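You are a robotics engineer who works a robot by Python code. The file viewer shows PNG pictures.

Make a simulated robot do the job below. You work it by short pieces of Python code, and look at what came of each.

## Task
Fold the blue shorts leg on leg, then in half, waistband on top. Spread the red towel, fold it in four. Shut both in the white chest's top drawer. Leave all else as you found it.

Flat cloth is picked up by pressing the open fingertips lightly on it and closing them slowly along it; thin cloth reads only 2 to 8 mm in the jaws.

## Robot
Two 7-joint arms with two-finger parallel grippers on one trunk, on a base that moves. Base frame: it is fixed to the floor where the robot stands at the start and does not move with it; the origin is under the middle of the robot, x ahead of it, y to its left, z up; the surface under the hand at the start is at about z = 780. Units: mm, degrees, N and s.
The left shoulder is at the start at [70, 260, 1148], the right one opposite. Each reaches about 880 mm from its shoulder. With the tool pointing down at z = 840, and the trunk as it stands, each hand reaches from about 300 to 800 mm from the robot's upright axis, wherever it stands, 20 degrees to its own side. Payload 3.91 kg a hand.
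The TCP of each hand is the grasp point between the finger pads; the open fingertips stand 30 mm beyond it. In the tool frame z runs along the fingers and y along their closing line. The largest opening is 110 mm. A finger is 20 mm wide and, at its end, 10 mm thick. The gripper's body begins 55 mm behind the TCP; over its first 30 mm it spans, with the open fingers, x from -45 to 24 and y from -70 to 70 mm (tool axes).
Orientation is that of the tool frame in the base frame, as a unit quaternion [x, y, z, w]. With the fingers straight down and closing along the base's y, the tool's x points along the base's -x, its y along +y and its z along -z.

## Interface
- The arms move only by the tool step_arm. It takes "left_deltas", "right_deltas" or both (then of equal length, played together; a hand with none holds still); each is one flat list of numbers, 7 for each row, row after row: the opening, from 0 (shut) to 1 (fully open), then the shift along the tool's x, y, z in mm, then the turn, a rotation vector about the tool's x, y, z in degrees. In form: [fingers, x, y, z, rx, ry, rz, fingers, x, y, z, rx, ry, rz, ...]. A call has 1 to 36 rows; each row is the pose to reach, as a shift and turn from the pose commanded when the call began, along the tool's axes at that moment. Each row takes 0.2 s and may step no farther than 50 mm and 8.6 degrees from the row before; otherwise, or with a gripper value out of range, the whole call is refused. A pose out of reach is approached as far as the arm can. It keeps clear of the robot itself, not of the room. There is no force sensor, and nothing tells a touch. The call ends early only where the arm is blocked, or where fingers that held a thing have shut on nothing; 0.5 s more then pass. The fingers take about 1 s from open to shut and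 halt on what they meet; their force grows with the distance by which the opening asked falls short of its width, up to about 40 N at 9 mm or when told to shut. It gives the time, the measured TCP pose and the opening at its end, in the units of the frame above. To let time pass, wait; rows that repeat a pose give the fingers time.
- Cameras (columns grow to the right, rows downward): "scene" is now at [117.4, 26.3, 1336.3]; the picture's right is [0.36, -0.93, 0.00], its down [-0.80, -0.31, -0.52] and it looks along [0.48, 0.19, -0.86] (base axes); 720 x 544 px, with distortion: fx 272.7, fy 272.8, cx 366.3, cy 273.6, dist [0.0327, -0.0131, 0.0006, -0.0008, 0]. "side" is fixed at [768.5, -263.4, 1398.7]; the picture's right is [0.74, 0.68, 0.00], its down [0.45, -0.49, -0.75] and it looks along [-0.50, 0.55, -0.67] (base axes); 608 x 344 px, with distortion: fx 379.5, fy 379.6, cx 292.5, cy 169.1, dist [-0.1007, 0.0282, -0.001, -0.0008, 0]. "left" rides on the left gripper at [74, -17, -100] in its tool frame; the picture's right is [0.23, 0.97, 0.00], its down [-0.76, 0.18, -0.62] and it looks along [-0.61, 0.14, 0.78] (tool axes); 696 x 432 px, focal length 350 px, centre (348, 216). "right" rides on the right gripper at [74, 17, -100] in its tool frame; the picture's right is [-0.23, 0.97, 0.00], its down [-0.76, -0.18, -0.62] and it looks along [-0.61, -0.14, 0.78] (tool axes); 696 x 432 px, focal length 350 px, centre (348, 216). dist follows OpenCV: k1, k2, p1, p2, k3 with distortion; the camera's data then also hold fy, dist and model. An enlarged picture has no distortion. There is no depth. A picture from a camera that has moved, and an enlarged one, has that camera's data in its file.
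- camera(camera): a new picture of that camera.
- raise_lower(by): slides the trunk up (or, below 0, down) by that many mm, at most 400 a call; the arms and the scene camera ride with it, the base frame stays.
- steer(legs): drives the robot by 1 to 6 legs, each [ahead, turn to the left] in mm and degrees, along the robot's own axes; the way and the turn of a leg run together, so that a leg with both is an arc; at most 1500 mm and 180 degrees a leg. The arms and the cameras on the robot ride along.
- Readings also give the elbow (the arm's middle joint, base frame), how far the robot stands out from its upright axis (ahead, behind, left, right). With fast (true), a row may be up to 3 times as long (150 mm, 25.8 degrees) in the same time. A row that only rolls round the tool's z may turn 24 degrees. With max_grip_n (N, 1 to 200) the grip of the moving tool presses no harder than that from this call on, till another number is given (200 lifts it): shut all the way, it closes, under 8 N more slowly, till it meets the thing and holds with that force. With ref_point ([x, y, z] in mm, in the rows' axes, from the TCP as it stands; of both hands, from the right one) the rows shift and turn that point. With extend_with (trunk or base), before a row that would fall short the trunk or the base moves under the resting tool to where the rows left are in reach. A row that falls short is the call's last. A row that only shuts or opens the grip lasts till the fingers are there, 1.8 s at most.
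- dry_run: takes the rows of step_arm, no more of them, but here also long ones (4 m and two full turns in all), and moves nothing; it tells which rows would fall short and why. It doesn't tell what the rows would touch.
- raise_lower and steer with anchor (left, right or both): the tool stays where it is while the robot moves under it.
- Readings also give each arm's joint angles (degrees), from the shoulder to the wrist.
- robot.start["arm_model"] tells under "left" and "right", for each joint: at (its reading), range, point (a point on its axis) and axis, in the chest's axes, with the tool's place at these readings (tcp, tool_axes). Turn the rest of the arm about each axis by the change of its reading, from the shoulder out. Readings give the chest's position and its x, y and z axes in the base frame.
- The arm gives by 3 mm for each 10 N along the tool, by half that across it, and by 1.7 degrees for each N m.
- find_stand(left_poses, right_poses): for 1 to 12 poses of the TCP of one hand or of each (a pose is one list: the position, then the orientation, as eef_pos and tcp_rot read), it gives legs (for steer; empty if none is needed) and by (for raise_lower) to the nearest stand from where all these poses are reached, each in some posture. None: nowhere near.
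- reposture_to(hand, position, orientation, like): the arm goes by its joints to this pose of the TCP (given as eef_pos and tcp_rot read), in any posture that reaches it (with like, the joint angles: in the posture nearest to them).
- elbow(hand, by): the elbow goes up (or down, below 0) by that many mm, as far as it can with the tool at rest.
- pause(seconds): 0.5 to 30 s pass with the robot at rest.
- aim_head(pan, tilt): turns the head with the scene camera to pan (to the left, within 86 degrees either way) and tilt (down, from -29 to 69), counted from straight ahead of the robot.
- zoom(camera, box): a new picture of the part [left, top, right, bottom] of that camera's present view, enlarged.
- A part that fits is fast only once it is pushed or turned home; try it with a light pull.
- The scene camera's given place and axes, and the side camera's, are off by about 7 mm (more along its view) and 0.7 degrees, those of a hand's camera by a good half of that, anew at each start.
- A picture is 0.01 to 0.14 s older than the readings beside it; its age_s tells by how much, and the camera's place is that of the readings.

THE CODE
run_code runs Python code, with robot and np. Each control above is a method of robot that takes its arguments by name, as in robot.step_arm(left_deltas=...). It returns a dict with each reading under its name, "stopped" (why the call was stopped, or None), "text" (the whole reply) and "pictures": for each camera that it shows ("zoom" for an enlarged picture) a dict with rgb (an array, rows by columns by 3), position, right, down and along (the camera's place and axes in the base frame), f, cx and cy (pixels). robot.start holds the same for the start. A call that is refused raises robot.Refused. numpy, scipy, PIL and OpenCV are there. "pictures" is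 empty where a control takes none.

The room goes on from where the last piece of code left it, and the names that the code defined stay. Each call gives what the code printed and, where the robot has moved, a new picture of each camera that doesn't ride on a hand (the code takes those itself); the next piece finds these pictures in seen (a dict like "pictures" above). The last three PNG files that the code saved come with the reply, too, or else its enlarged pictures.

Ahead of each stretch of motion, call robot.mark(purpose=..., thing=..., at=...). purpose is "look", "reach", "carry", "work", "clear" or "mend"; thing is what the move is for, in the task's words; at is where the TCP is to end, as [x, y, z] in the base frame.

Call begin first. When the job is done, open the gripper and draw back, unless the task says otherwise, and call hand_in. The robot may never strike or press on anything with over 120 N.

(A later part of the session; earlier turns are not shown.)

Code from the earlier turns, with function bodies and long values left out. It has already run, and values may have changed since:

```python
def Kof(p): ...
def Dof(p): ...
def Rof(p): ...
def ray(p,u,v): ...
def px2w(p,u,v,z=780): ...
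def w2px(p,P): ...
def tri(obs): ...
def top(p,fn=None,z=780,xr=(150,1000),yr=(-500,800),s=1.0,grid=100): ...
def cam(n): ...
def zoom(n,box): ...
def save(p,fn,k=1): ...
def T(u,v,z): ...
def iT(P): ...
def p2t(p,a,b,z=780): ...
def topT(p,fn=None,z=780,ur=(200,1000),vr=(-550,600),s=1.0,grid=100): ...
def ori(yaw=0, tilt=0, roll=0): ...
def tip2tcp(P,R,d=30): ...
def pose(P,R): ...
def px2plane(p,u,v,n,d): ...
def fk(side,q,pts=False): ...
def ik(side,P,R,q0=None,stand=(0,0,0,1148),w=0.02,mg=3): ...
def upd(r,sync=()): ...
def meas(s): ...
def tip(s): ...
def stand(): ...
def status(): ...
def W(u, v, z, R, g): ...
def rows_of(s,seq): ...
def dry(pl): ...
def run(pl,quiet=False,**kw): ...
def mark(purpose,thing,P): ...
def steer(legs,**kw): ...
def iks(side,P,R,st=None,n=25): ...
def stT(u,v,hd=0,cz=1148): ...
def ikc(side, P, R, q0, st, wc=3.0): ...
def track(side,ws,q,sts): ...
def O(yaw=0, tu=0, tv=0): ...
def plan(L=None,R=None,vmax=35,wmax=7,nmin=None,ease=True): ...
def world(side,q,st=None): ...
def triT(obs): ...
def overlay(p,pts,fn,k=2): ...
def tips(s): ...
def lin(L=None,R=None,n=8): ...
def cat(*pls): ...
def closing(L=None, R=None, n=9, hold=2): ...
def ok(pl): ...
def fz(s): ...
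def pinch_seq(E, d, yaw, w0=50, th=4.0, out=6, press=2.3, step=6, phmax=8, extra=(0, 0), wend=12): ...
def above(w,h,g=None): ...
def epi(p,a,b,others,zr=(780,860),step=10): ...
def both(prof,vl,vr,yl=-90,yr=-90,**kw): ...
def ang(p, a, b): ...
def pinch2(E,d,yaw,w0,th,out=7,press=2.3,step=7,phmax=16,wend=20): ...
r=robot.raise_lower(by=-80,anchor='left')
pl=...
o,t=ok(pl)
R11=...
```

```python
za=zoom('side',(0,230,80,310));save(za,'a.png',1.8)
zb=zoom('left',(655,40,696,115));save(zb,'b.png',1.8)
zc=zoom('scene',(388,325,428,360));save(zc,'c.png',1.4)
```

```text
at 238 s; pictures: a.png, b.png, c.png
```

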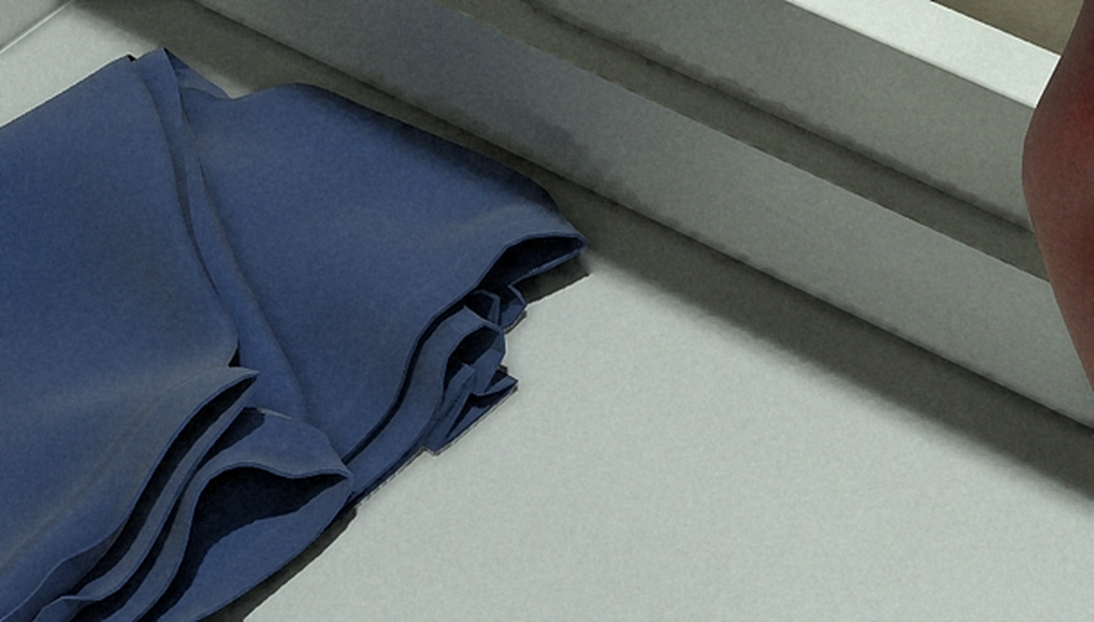

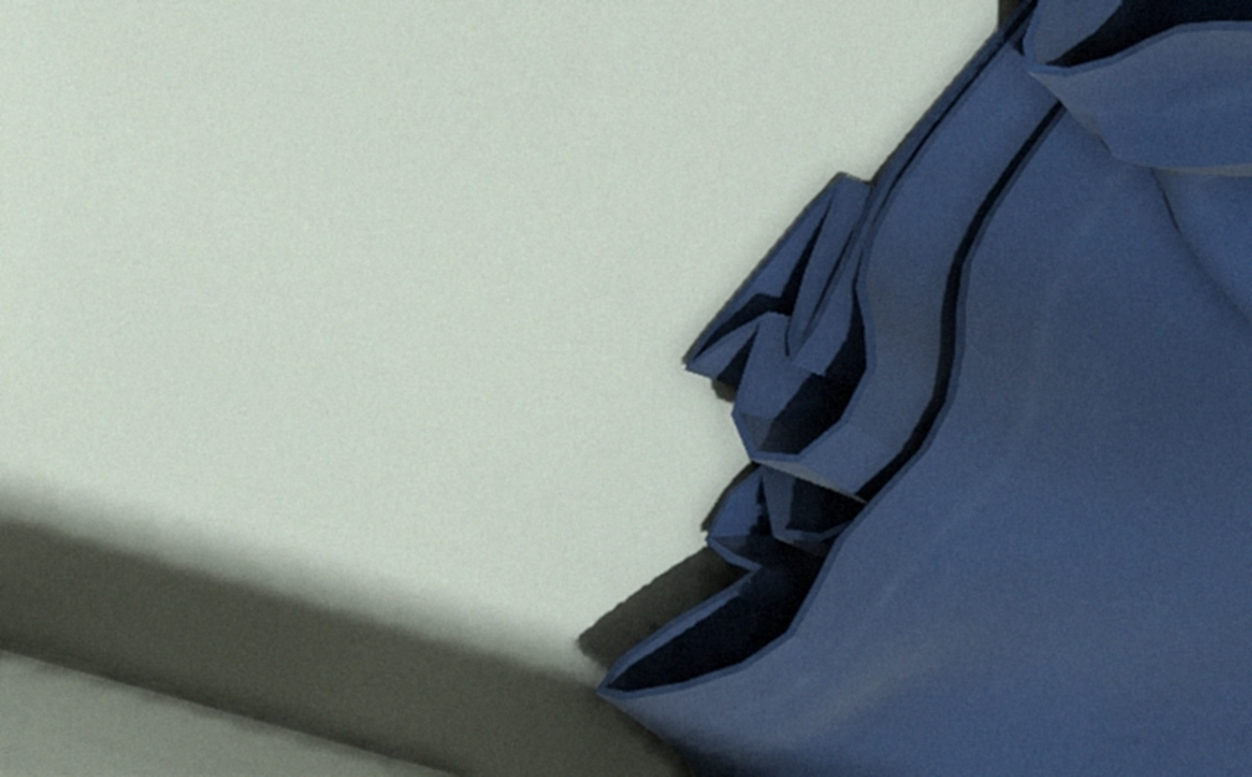

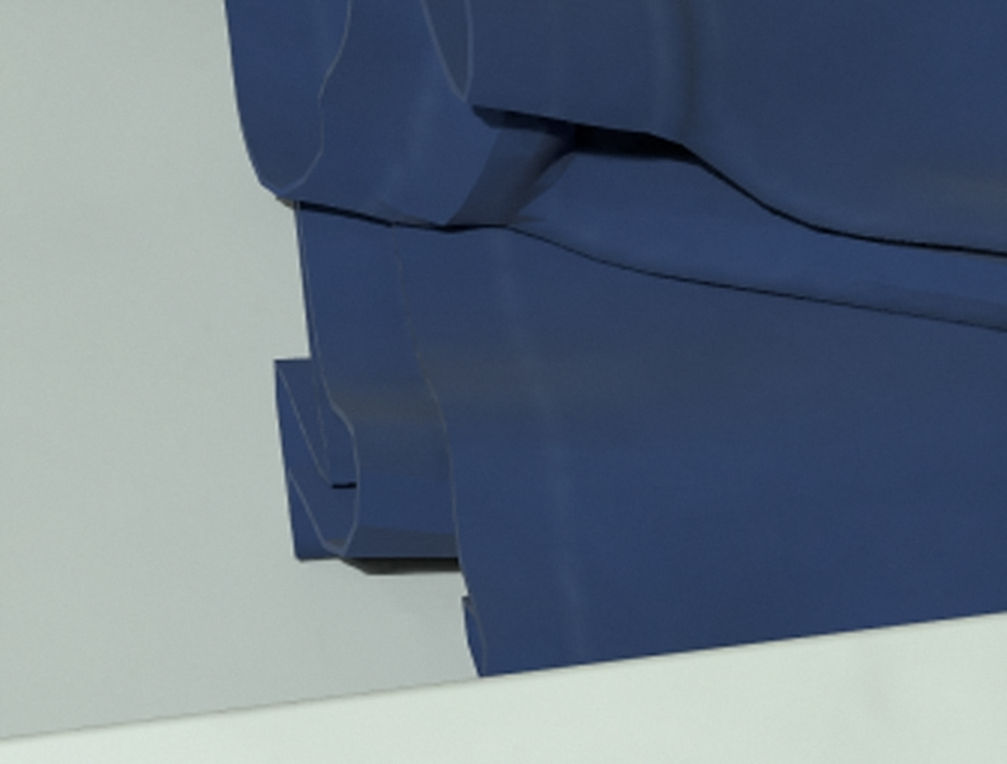

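```python
print('lower corner',triT([(za,516/1.8,383/1.8),(zb,686/1.8,365/1.8),(zc,298/1.4,558/1.4)]))
print('fold 2',triT([(za,435/1.8,451/1.8),(zb,838/1.8,174/1.8),(zc,276/1.4,361/1.4)]))
print('upper corner',triT([(za,583/1.8,240/1.8),(zb,600/1.8,690/1.8)]))
print('fold 1',triT([(za,503/1.8,333/1.8),(zb,752/1.8,458/1.8),(zc,345/1.4,550/1.4)]))
for zz in(555,565):
    print(zz,p2t(zb,686/1.8,365/1.8,zz),p2t(zb,838/1.8,174/1.8,zz),'wall foot',p2t(zb,200/1.8,700/1.8,zz),'R11',p2t(R11,218/1.4,311/1.4,zz),p2t(R11,262/1.4,350/1.4,zz+15),'wall',p2t(R11,100/1.4,385/1.4,zz),p2t(R11,722/1.4,277/1.4,zz))
```

```text
lower corner (array([-146. , -297. ,  580.3]), array([10.6,  2.3,  9.9]))
fold 2 (array([-148.4, -325.7,  579.8]), array([10.5,  2. ,  9.7]))
upper corner (array([-207.9, -244.3,  547.7]), array([5.1, 5.1]))
fold 1 (array([-149.1, -290.1,  599.5]), array([10.1,  2.8,  9. ]))
555 [-169.6 -292.6  555. ] [-171.2 -322.8  555. ] wall foot [-130.  -225.8  555. ] R11 [-118.9 -266.   555. ] [-142.7 -236.4  570. ] wall [  17.2 -217.2  555. ] [-463.  -218.6  555. ]
565 [-161.  -293.6  565. ] [-162.5 -323.3  565. ] wall foot [-122.1 -227.9  565. ] R11 [-127.8 -272.5  565. ] [-151.1 -244.5  580. ] wall [   3.2 -225.6  565. ] [-458.8 -226.9  565. ]
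at 238 s; pictures: none, as the robot has not moved
```

```python
pl=plan(R=[W(-240,-335,685,O(-270,0,0),30),W(-140,-312,630,O(-270,0,0),0)],vmax=30);o,t=ok(pl);print(t)
if o:
    mark('mend','blue shorts',T(-140,-312,660));run(pl)
    R12=cam('right');save(R12,'a.png',1.6);topT(R12,'b.png',z=566,ur=(-260,-60),vr=(-380,-200),s=4,grid=20);zc=zoom('scene',(360,300,440,370));save(zc,'c.png',1.3)
```

```text
every row is in reach
t 240.3 stopped None base [ -1.2 105.5] hd -89.2 chest z 1199.7
left tip [ 335.1 -278.7 1028.9] w 11.5 err [-0.3  0.2 -0.2] 0.0 q [130.8, 51.1, -117.2, 134.4, -76.8, 21.7, -10.5]
right tip [-140.2 -311.3  629.5] w 0.0 err [-0.2  0.6 -0.5] 0.2 q [69.2, 17.1, -118.8, 92.8, -55.7, -21.3, -15.1]
at 240 s; pictures: scene, side, a.png, b.png, c.png
```

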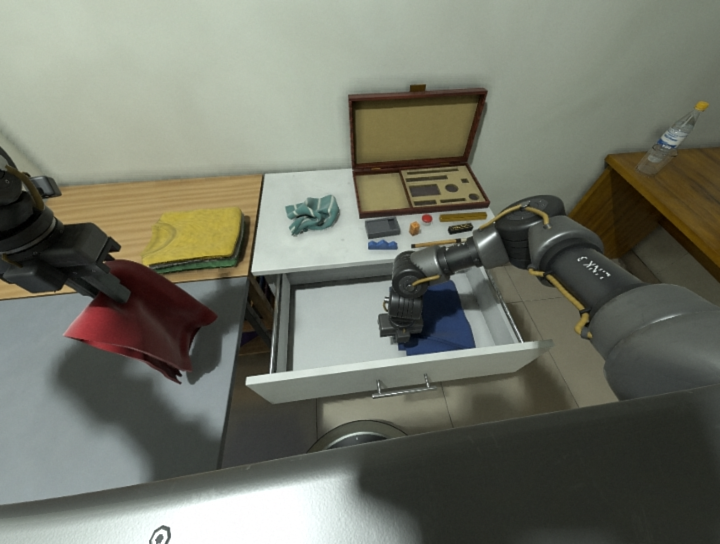

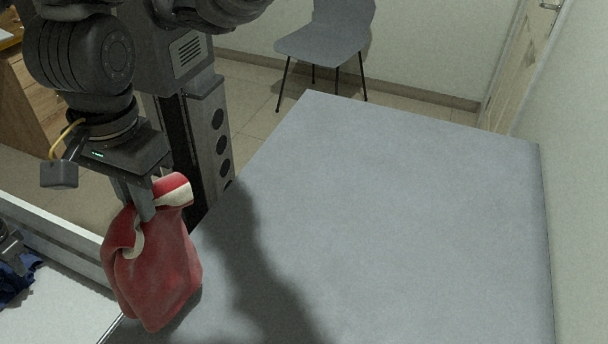

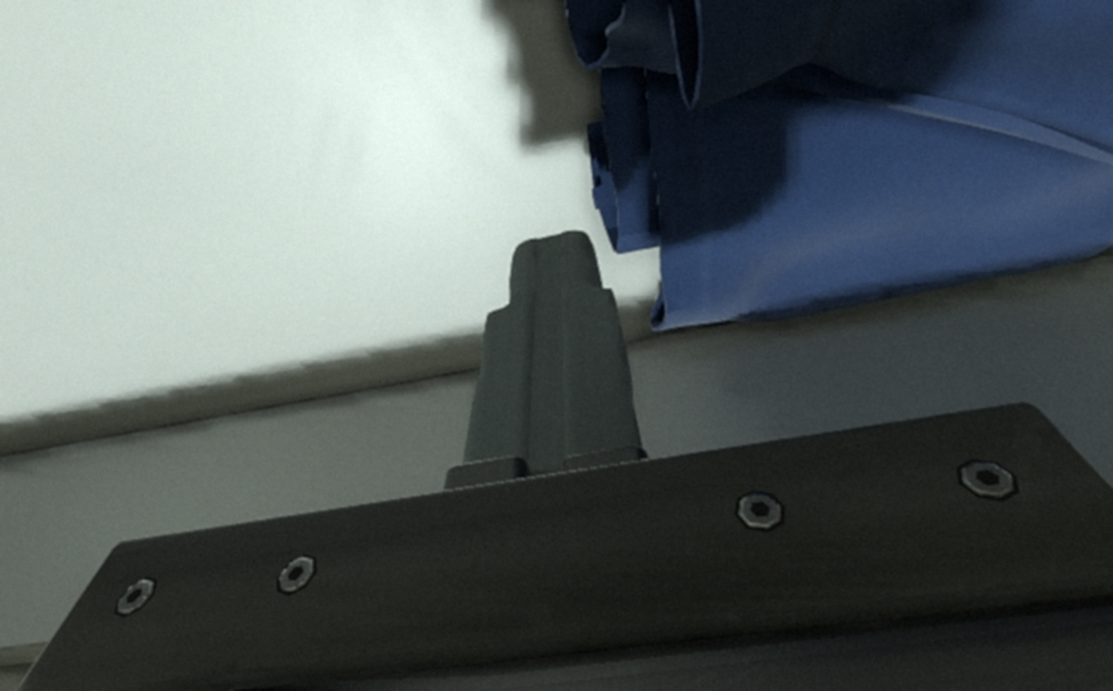

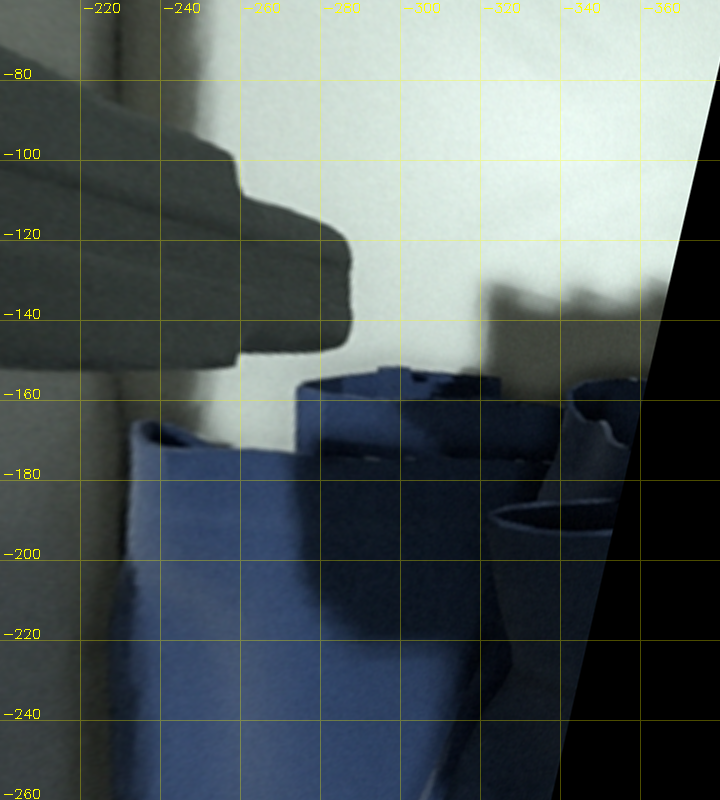

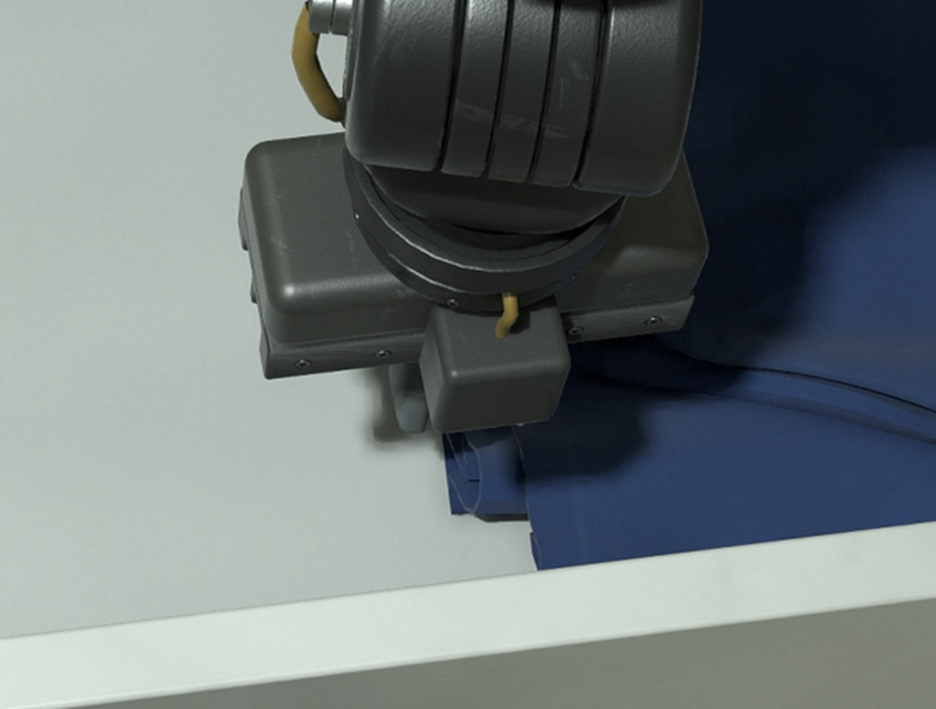

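```python
oF=O(-270,0,22)
pl=plan(R=[W(-136,-302,590,O(-270,0,18),0),W(-136,-299,572,oF,0),W(-136,-299,563,oF,0)],vmax=[20,10,4]);o,t=ok(pl);print(t)
if o:
    mark('mend','blue shorts',T(-136,-310,591));run(pl)
    R13=cam('right');save(R13,'a.png',1.6)
```

```text
every row is in reach
t 242.2 stopped None base [ -1.2 105.5] hd -89.2 chest z 1200.1
left tip [ 335.8 -276.8 1029.1] w 11.5 err [0.4 2.1 0. ] 0.1 q [130.7, 51.1, -117.2, 134.4, -76.8, 21.6, -10.5]
right tip [-136.  -298.5  570.3] w 0.0 err [-0.1  0.4  7.3] 0.4 q [62.1, 5.4, -121.5, 55.8, -59.5, 12.8, -34.1]
at 242 s; pictures: scene, side, a.png
```

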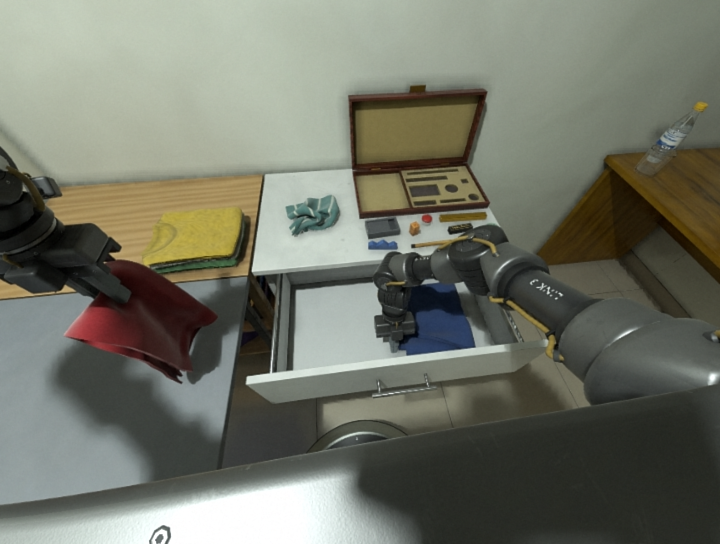

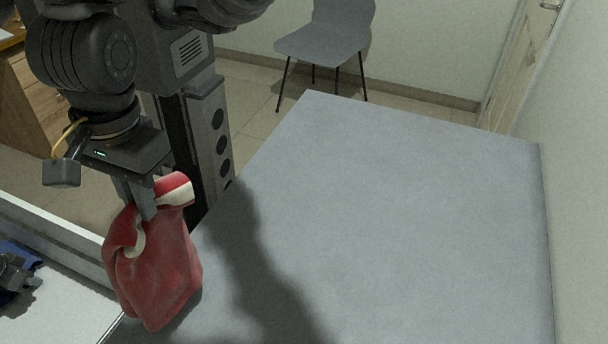

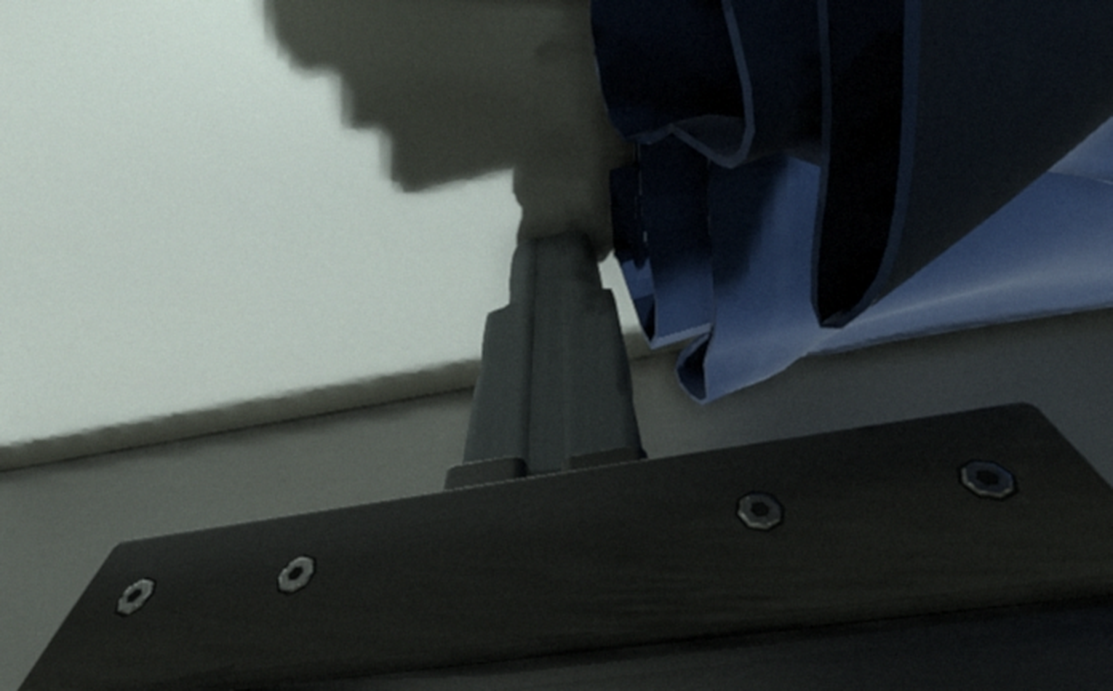

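```python
oF=O(-270,0,24)
pl=plan(R=[W(-139,-292,581,oF,0),W(-154,-290,581,oF,0),W(-154,-290,571,oF,0)],vmax=[8,8,5],nmin=[2,2,2]);o,t=ok(pl);print(t)
if o:
    mark('mend','blue shorts',T(-154,-302,598));run(pl);save(cam('right'),'a.png',1.4)
```

```text
every row is in reach
t 244.6 stopped None base [ -1.2 105.5] hd -89.2 chest z 1199.9
left tip [ 335.7 -278.  1029.5] w 11.5 err [0.3 0.9 0.4] 0.1 q [130.9, 51.1, -117.2, 134.4, -76.8, 21.8, -10.5]
right tip [-154.3 -289.5  572.2] w 0.0 err [-0.2  0.4  1.2] 0.3 q [62.2, 7.8, -121.3, 58.1, -60.3, 13.1, -34.7]
at 245 s; pictures: scene, side, a.png
```

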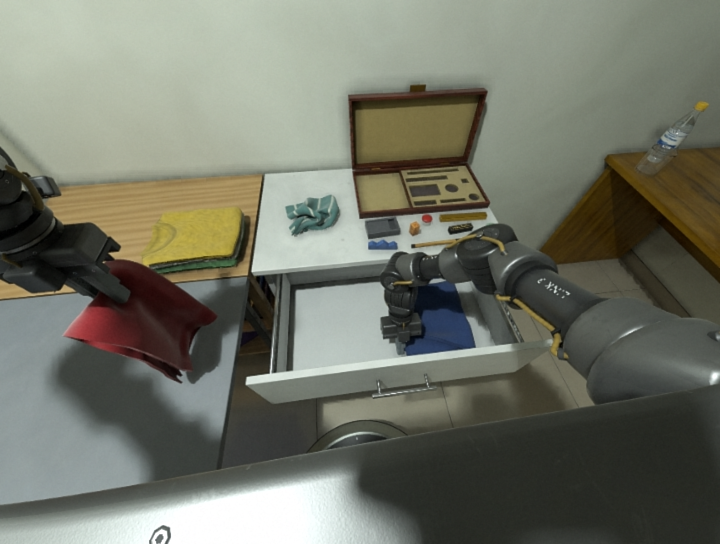

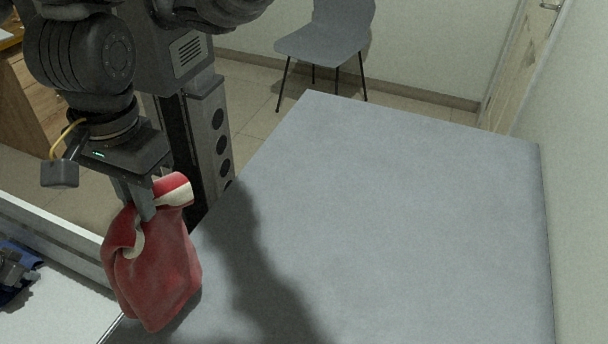

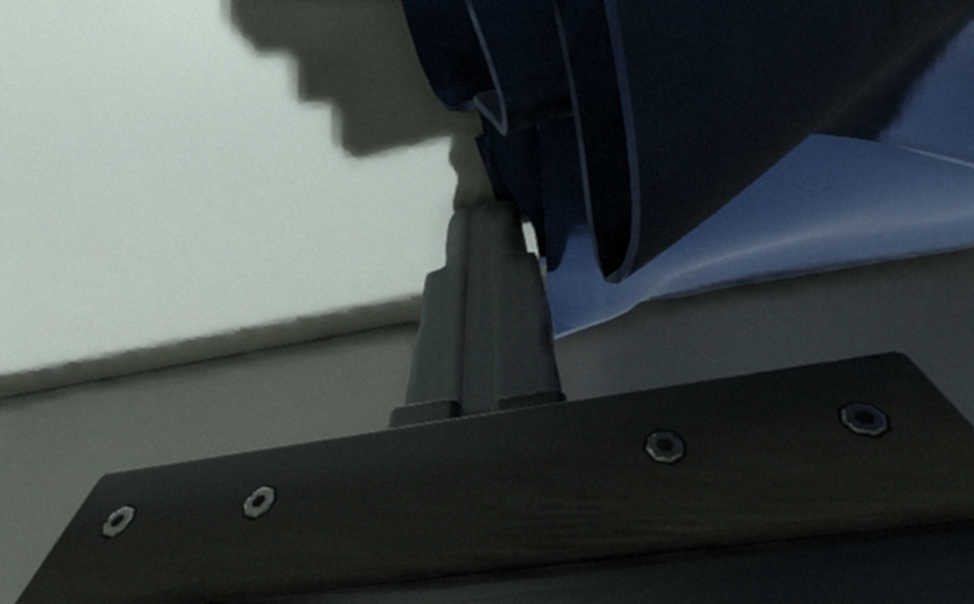

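```python
mark('mend','blue shorts',T(-158,-258,598))
pl=plan(R=[W(-155,-284,569.8,oF,0),W(-158,-247,569.8,O(-270,0,25),0)],vmax=6);o,t=ok(pl);print(t)
if o:
    run(pl);save(cam('right'),'a.png',1.2)
    run(plan(R=[W(-154,-249,584,O(-270,0,25),0),W(-135,-290,640,O(-270,0,10),0)],vmax=[8,22]))
    R13=cam('right');save(R13,'b.png',1.6);za=zoom('side',(0,230,80,310));save(za,'c.png',1.6)
```

```text
every row is in reach
t 247.3 stopped None base [ -1.2 105.5] hd -89.2 chest z 1199.7
left tip [ 335.7 -278.3 1029.2] w 11.5 err [0.3 0.6 0.1] 0.1 q [130.9, 51.1, -117.2, 134.4, -76.8, 21.8, -10.5]
right tip [-158.3 -248.3  572. ] w 0.0 err [-0.2 -1.1  2.3] 0.4 q [61.0, 12.2, -119.3, 69.2, -60.0, 6.3, -29.5]
t 249.3 stopped None base [ -1.2 105.5] hd -89.2 chest z 1199.0
left tip [ 335.4 -278.7 1029.3] w 11.5 err [-0.   0.2  0.2] 0.0 q [131.0, 51.1, -117.1, 134.3, -76.9, 21.9, -10.6]
right tip [-136.  -289.4  639.8] w 0.0 err [-1.1  0.6 -0.2] 0.2 q [69.5, 16.3, -116.2, 90.0, -60.6, -9.9, -15.8]
at 249 s; pictures: scene, side, a.png, b.png, c.png
```

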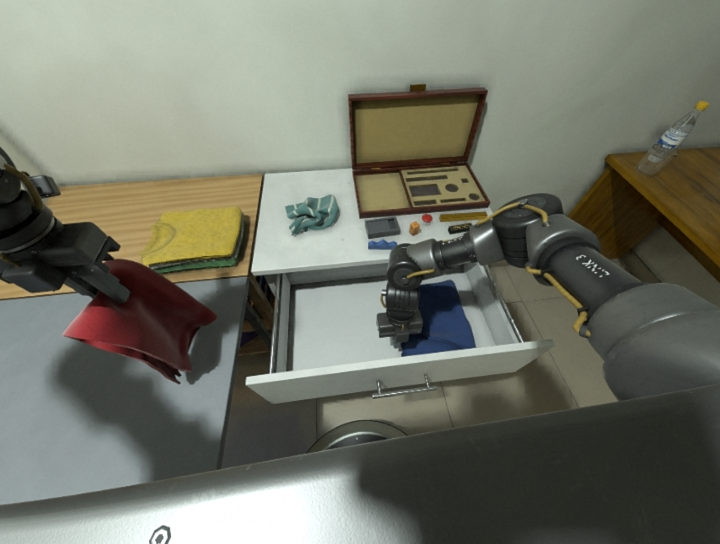

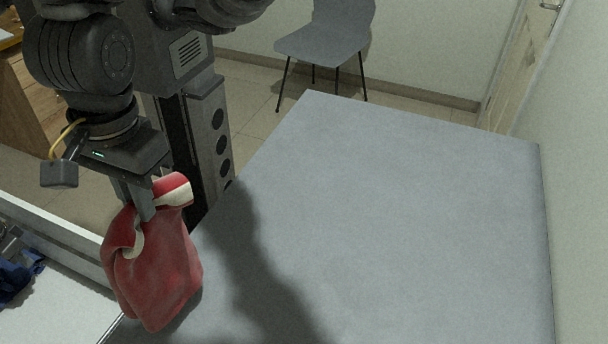

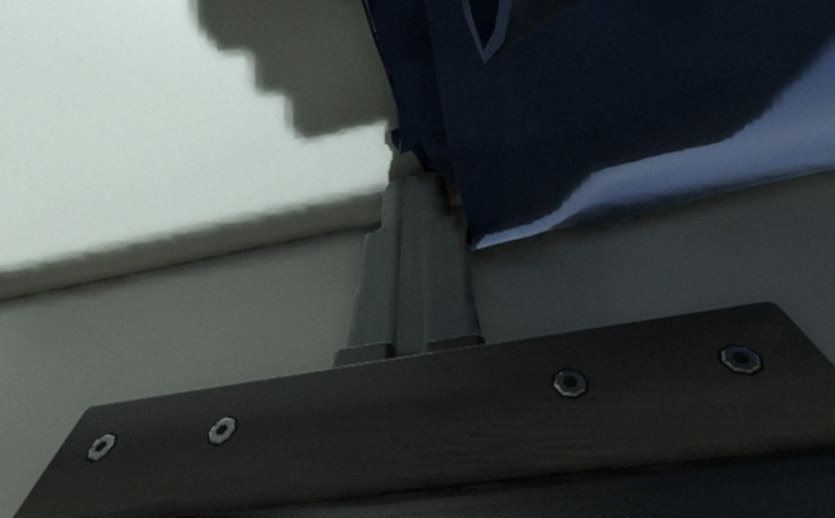

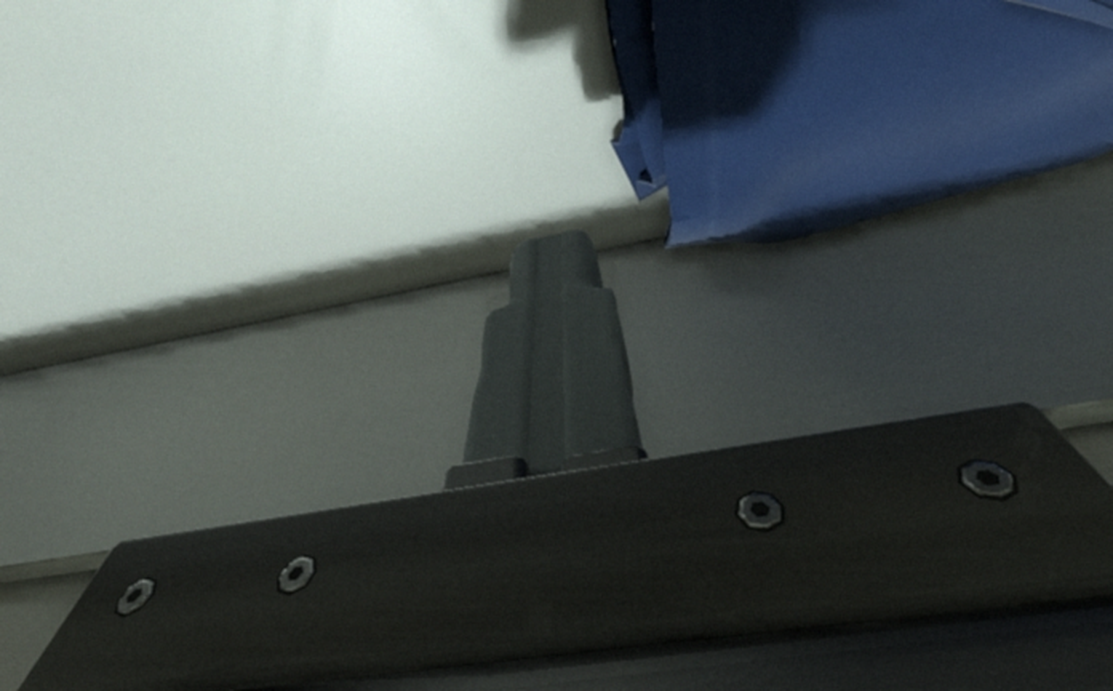

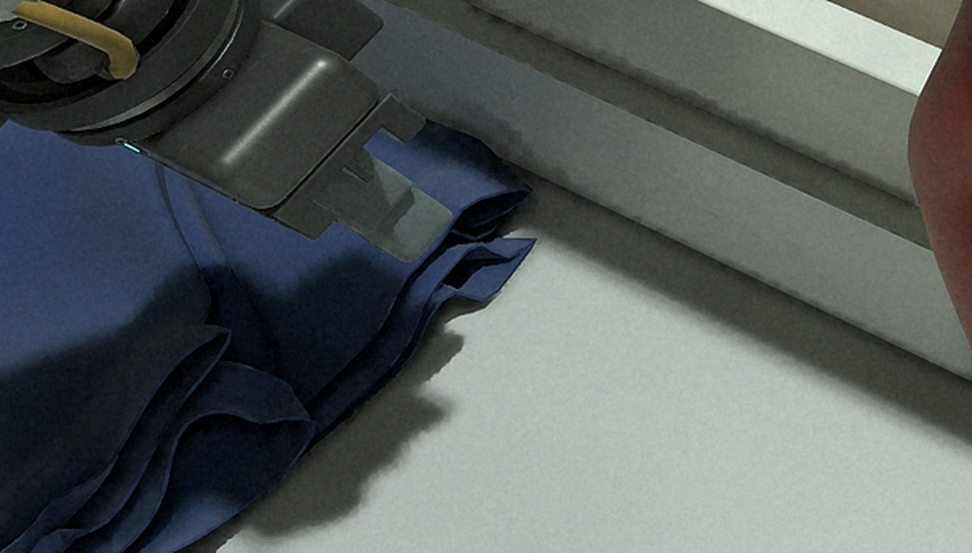

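```python
pl=plan(R=[W(-170,-320,730,O(-270,0,0),20),W(-300,-340,820,O(-250,0,0),32),W(-400,-345,850,O(-235,0,0),32)],vmax=38);o,t=ok(pl);print(t)
if o:
    mark('clear','blue shorts',T(-400,-345,880));run(pl,quiet=True)
    for u0 in(-110,-95,-80):
        pl=plan(L=[W(120,-345,1015,O(-270,0,0),0),W(u0+35,-365,930,O(-270,0,0),0),W(u0,-368,812,O(-270,0,0),0)],vmax=[34,34,28]);o,t=ok(pl);print(u0,t[:150])
        if o: break
    if o:
        mark('carry','red towel',T(u0,-368,842));run(pl)
        save(zoom('scene',(250,220,530,400)),'a.png',1.6);save(zoom('side',(0,130,200,344)),'b.png',1.4)
```

```text
every row is in reach
-110 every row is in reach
t 256.5 stopped None base [ -1.2 105.5] hd -89.2 chest z 1200.8
left tip [-110.8 -367.8  811.5] w 11.5 err [-0.9  0.3 -0.5] 0.2 q [92.9, -22.5, -118.8, 67.6, -63.0, 13.2, 1.7]
right tip [-401.  -345.1  848.8] w 30.1 err [-0.9 -0.2 -1.2] 0.3 q [99.5, 57.9, -116.7, 111.8, -71.1, -2.1, -71.8]
at 257 s; pictures: scene, side, a.png, b.png
```

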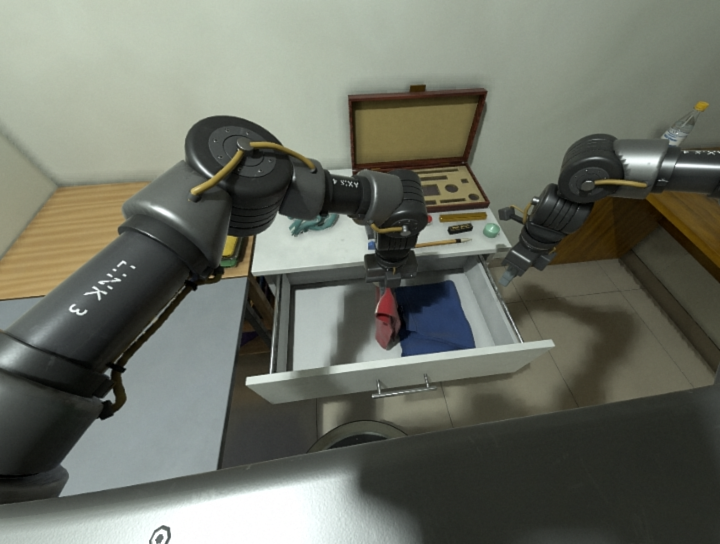

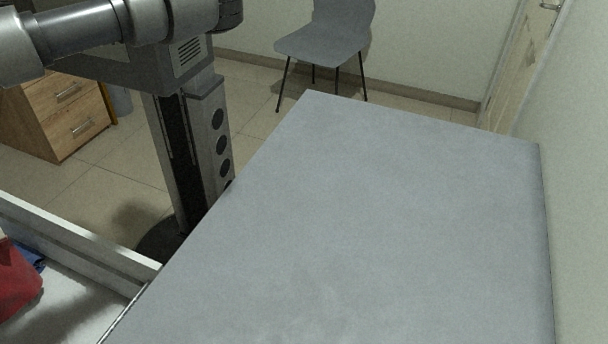

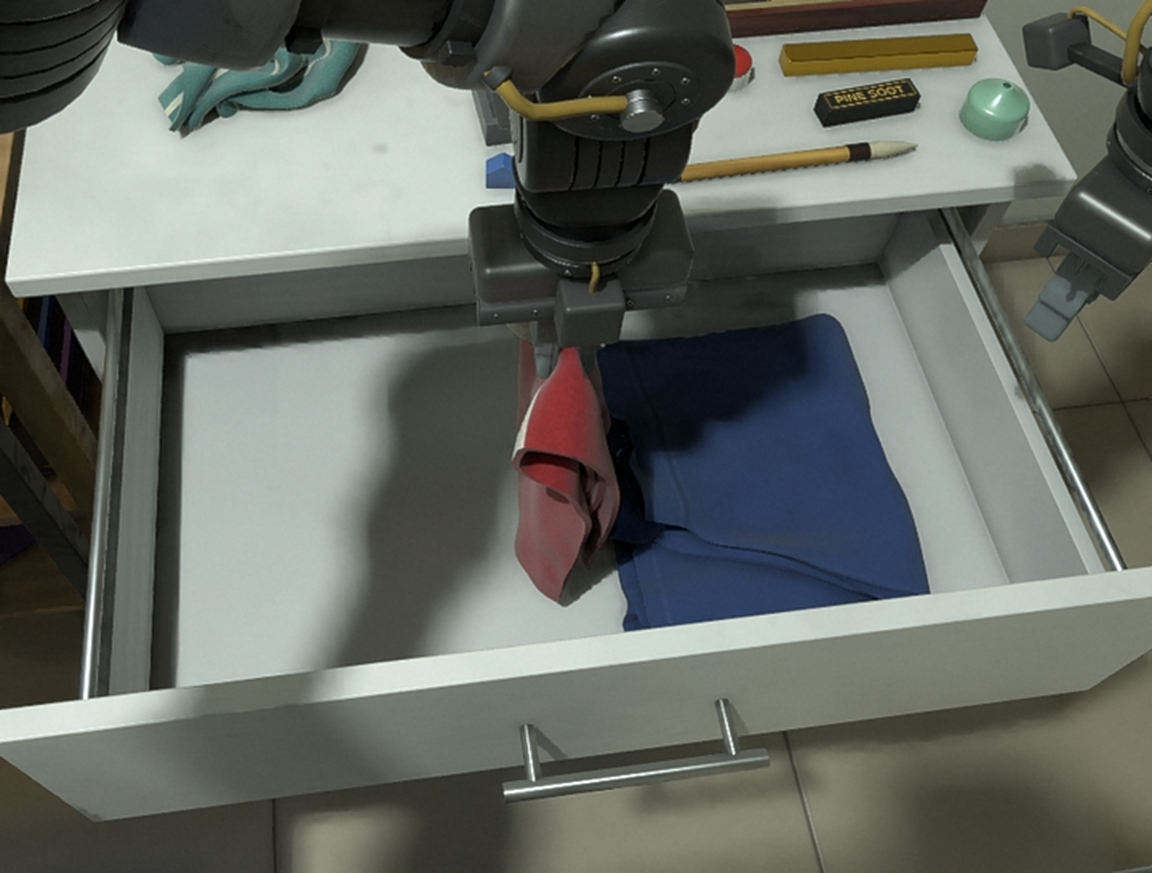

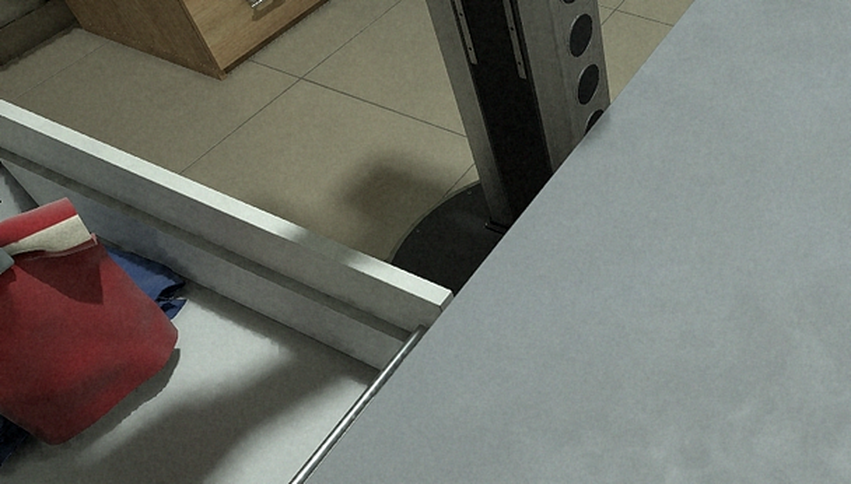

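```python
pl=plan(L=[W(-62,-369,783,O(-270,-3,0),0),W(3,-371,735,O(-270,-8,0),0),W(58,-373,675,O(-270,-10,0),0),W(92,-374,618,O(-270,-8,0),0),W(103,-375,590,O(-270,-6,0),0)],vmax=[20,24,24,22,14]);o,t=ok(pl);print(len(pl['left']),t)
if o:
    mark('carry','red towel',T(106,-375,620));run(pl)
    save(zoom('scene',(260,255,480,390)),'a.png',1.6);save(cam('left'),'b.png',1.3);save(zoom('side',(0,200,180,344)),'c.png',1.4)
```

```text
17 every row is in reach
t 260.9 stopped None base [ -1.2 105.5] hd -89.2 chest z 1199.8
left tip [ 102.5 -375.2  591.7] w 11.5 err [-0.4 -0.1  1.7] 0.3 q [68.5, 7.5, -124.9, 70.2, -42.4, -5.9, -25.0]
right tip [-400.8 -344.7  849.4] w 30.1 err [-0.8  0.2 -0.6] 0.3 q [99.6, 57.9, -116.7, 111.9, -71.2, -2.0, -71.8]
at 261 s; pictures: scene, side, a.png, b.png, c.png
```

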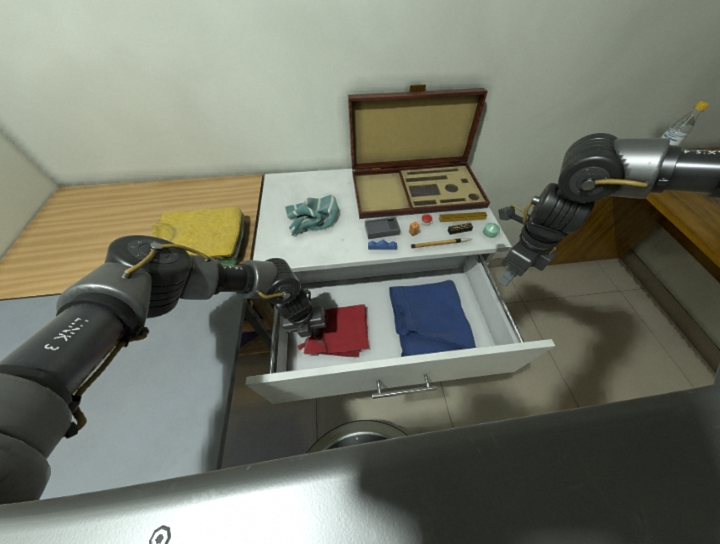

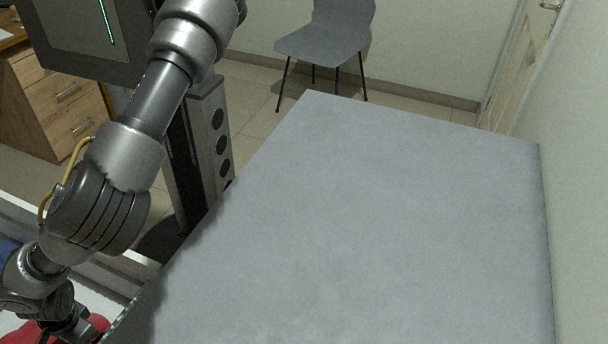

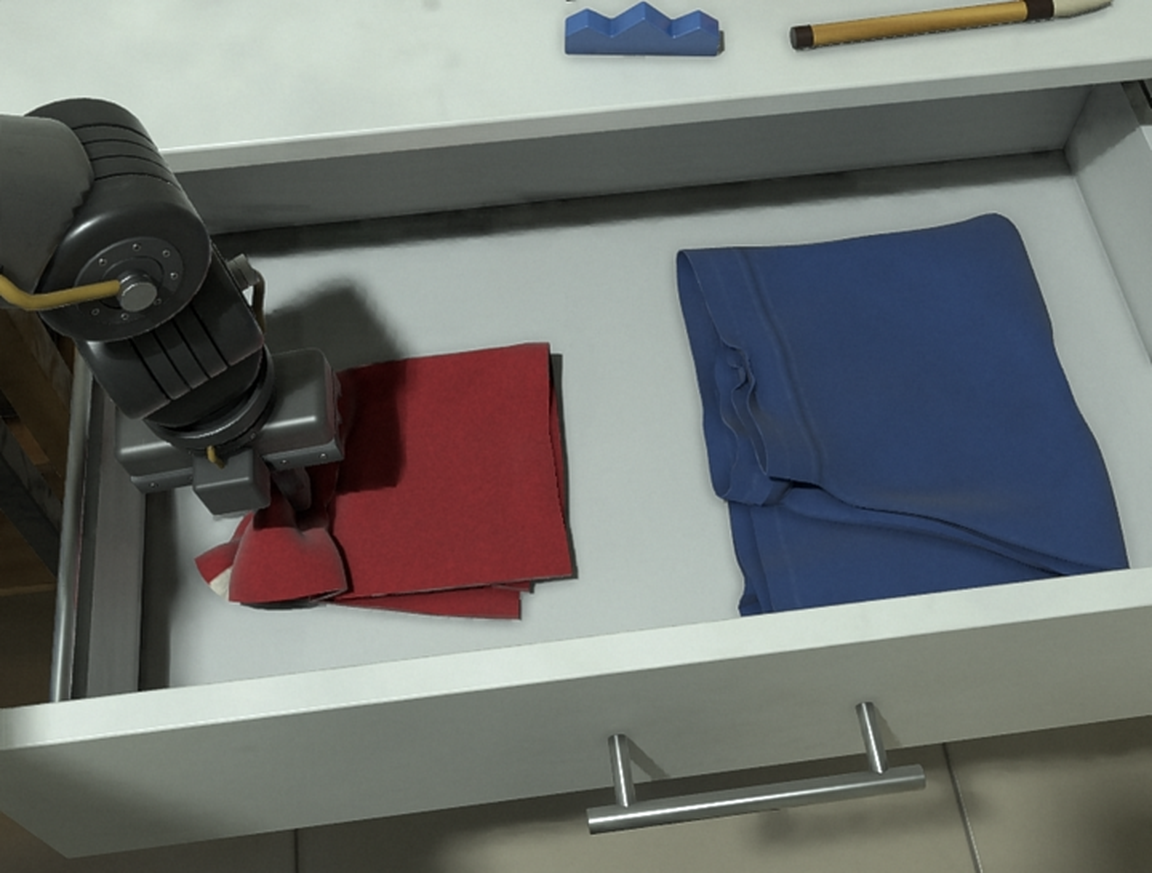

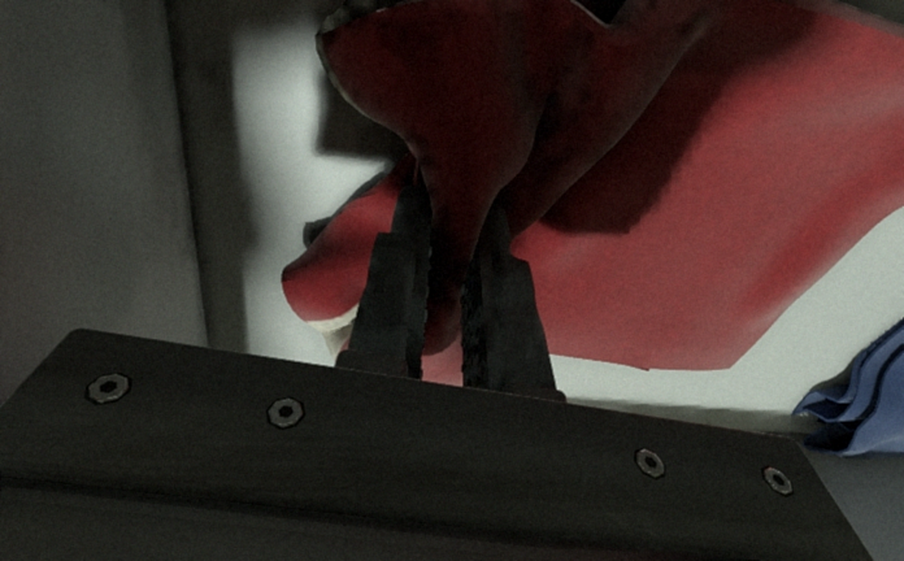

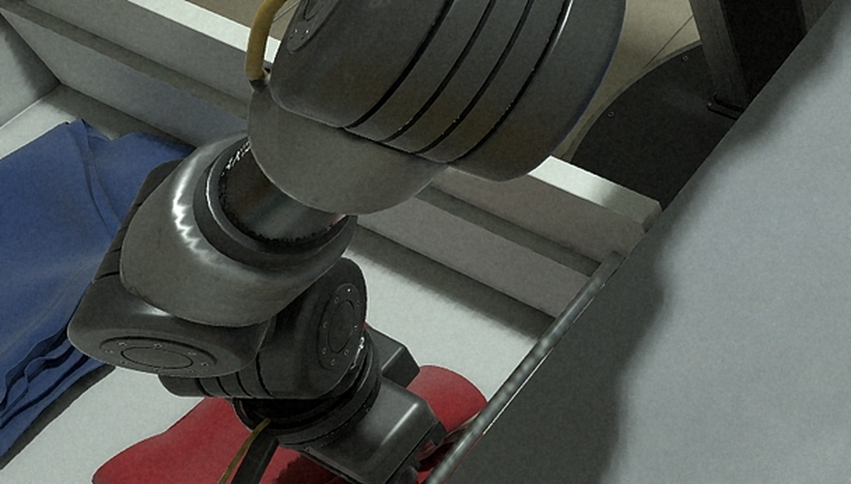

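```python
zc=zoom('scene',(288,295,378,365));save(zc,'a.png',1.6);topT(zc,'b.png',z=580,ur=(-120,220),vr=(-500,-250),s=3,grid=50)
save(zoom('side',(20,295,130,344)),'c.png',1.8)
```

```text
at 261 s; pictures: a.png, b.png, c.png
```

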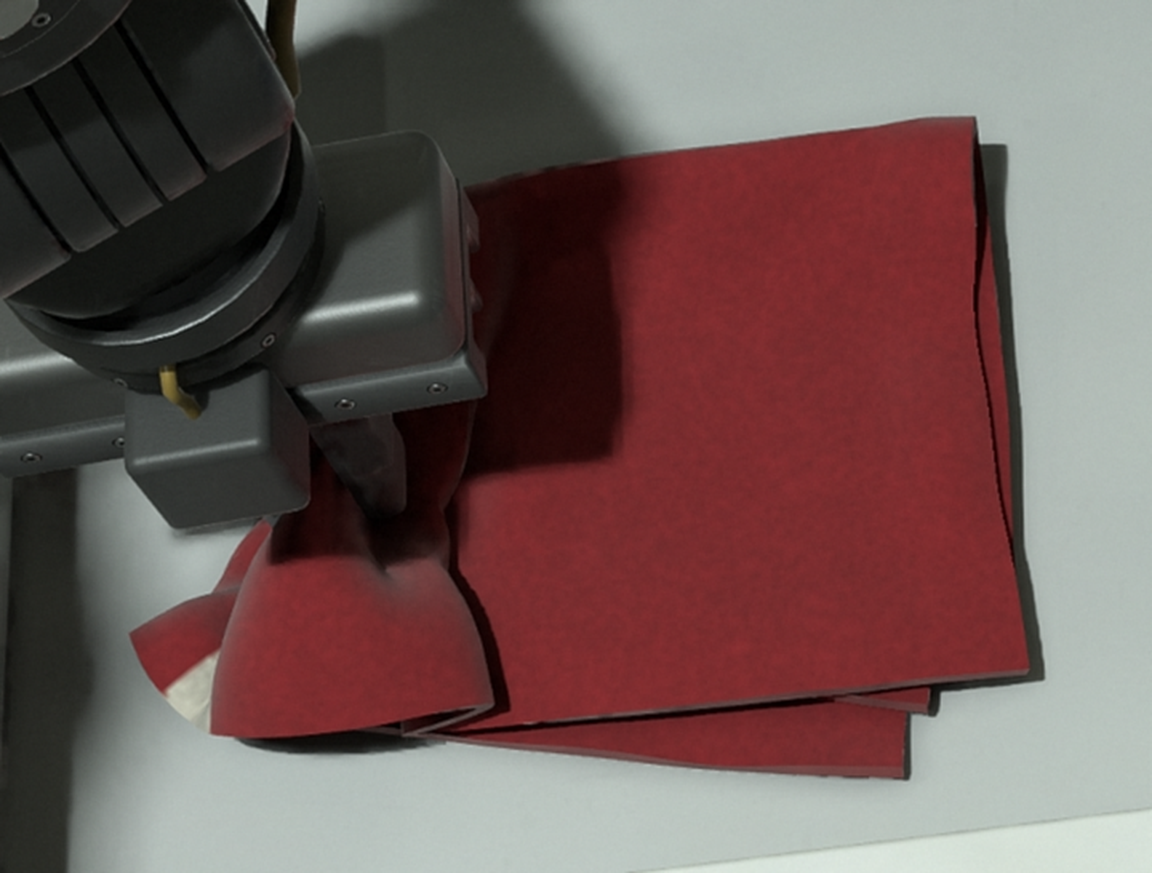

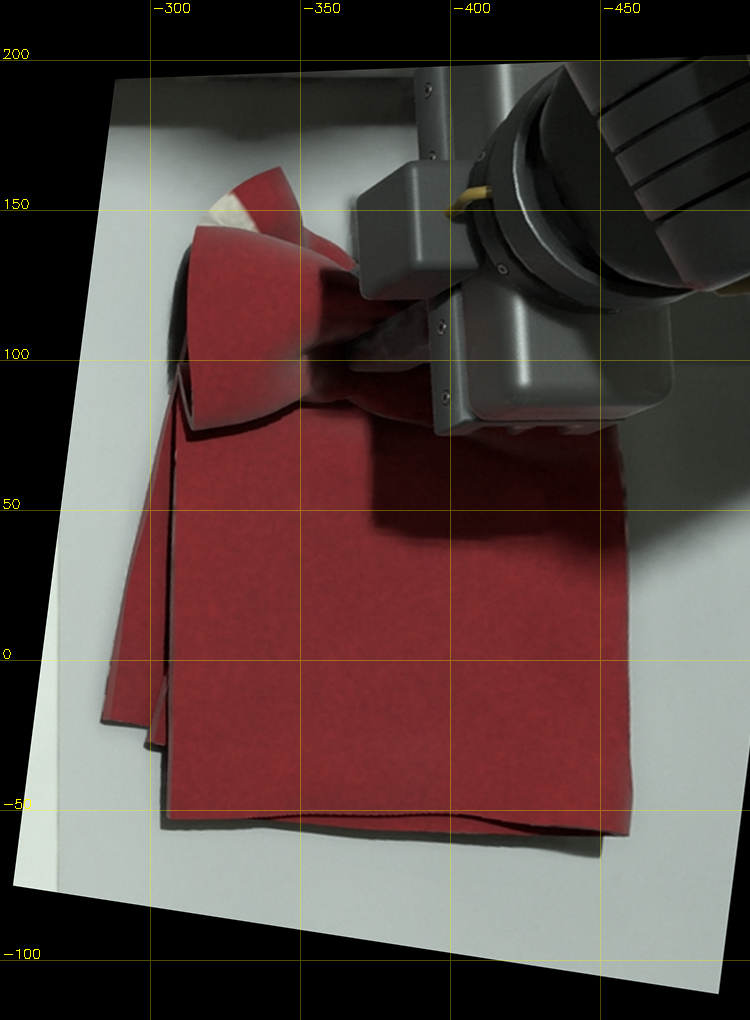

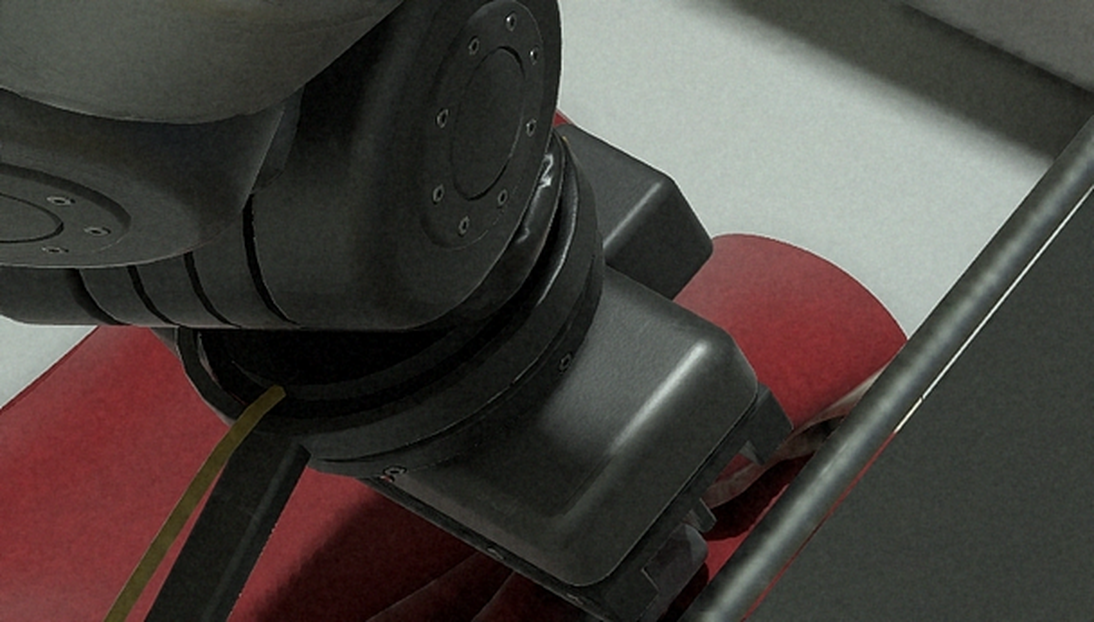

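```python
status()
p=zoom('scene',(260,255,480,390)); save(p,'a.png',1)
p2=cam('left'); save(p2,'b.png',2)
p3=cam('right'); save(p3,'c.png',2)
```

```text
t 260.9 stopped None base [ -1.2 105.5] hd -89.2 chest z 1199.8
left tip [ 102.5 -375.2  591.7] w 11.5 err [-0.4 -0.1  1.7] 0.3 q [68.5, 7.5, -124.9, 70.2, -42.4, -5.9, -25.0]
right tip [-400.8 -344.7  849.4] w 30.1 err [-0.8  0.2 -0.6] 0.3 q [99.6, 57.9, -116.7, 111.9, -71.2, -2.0, -71.8]
at 261 s; pictures: a.png, b.png, c.png
```

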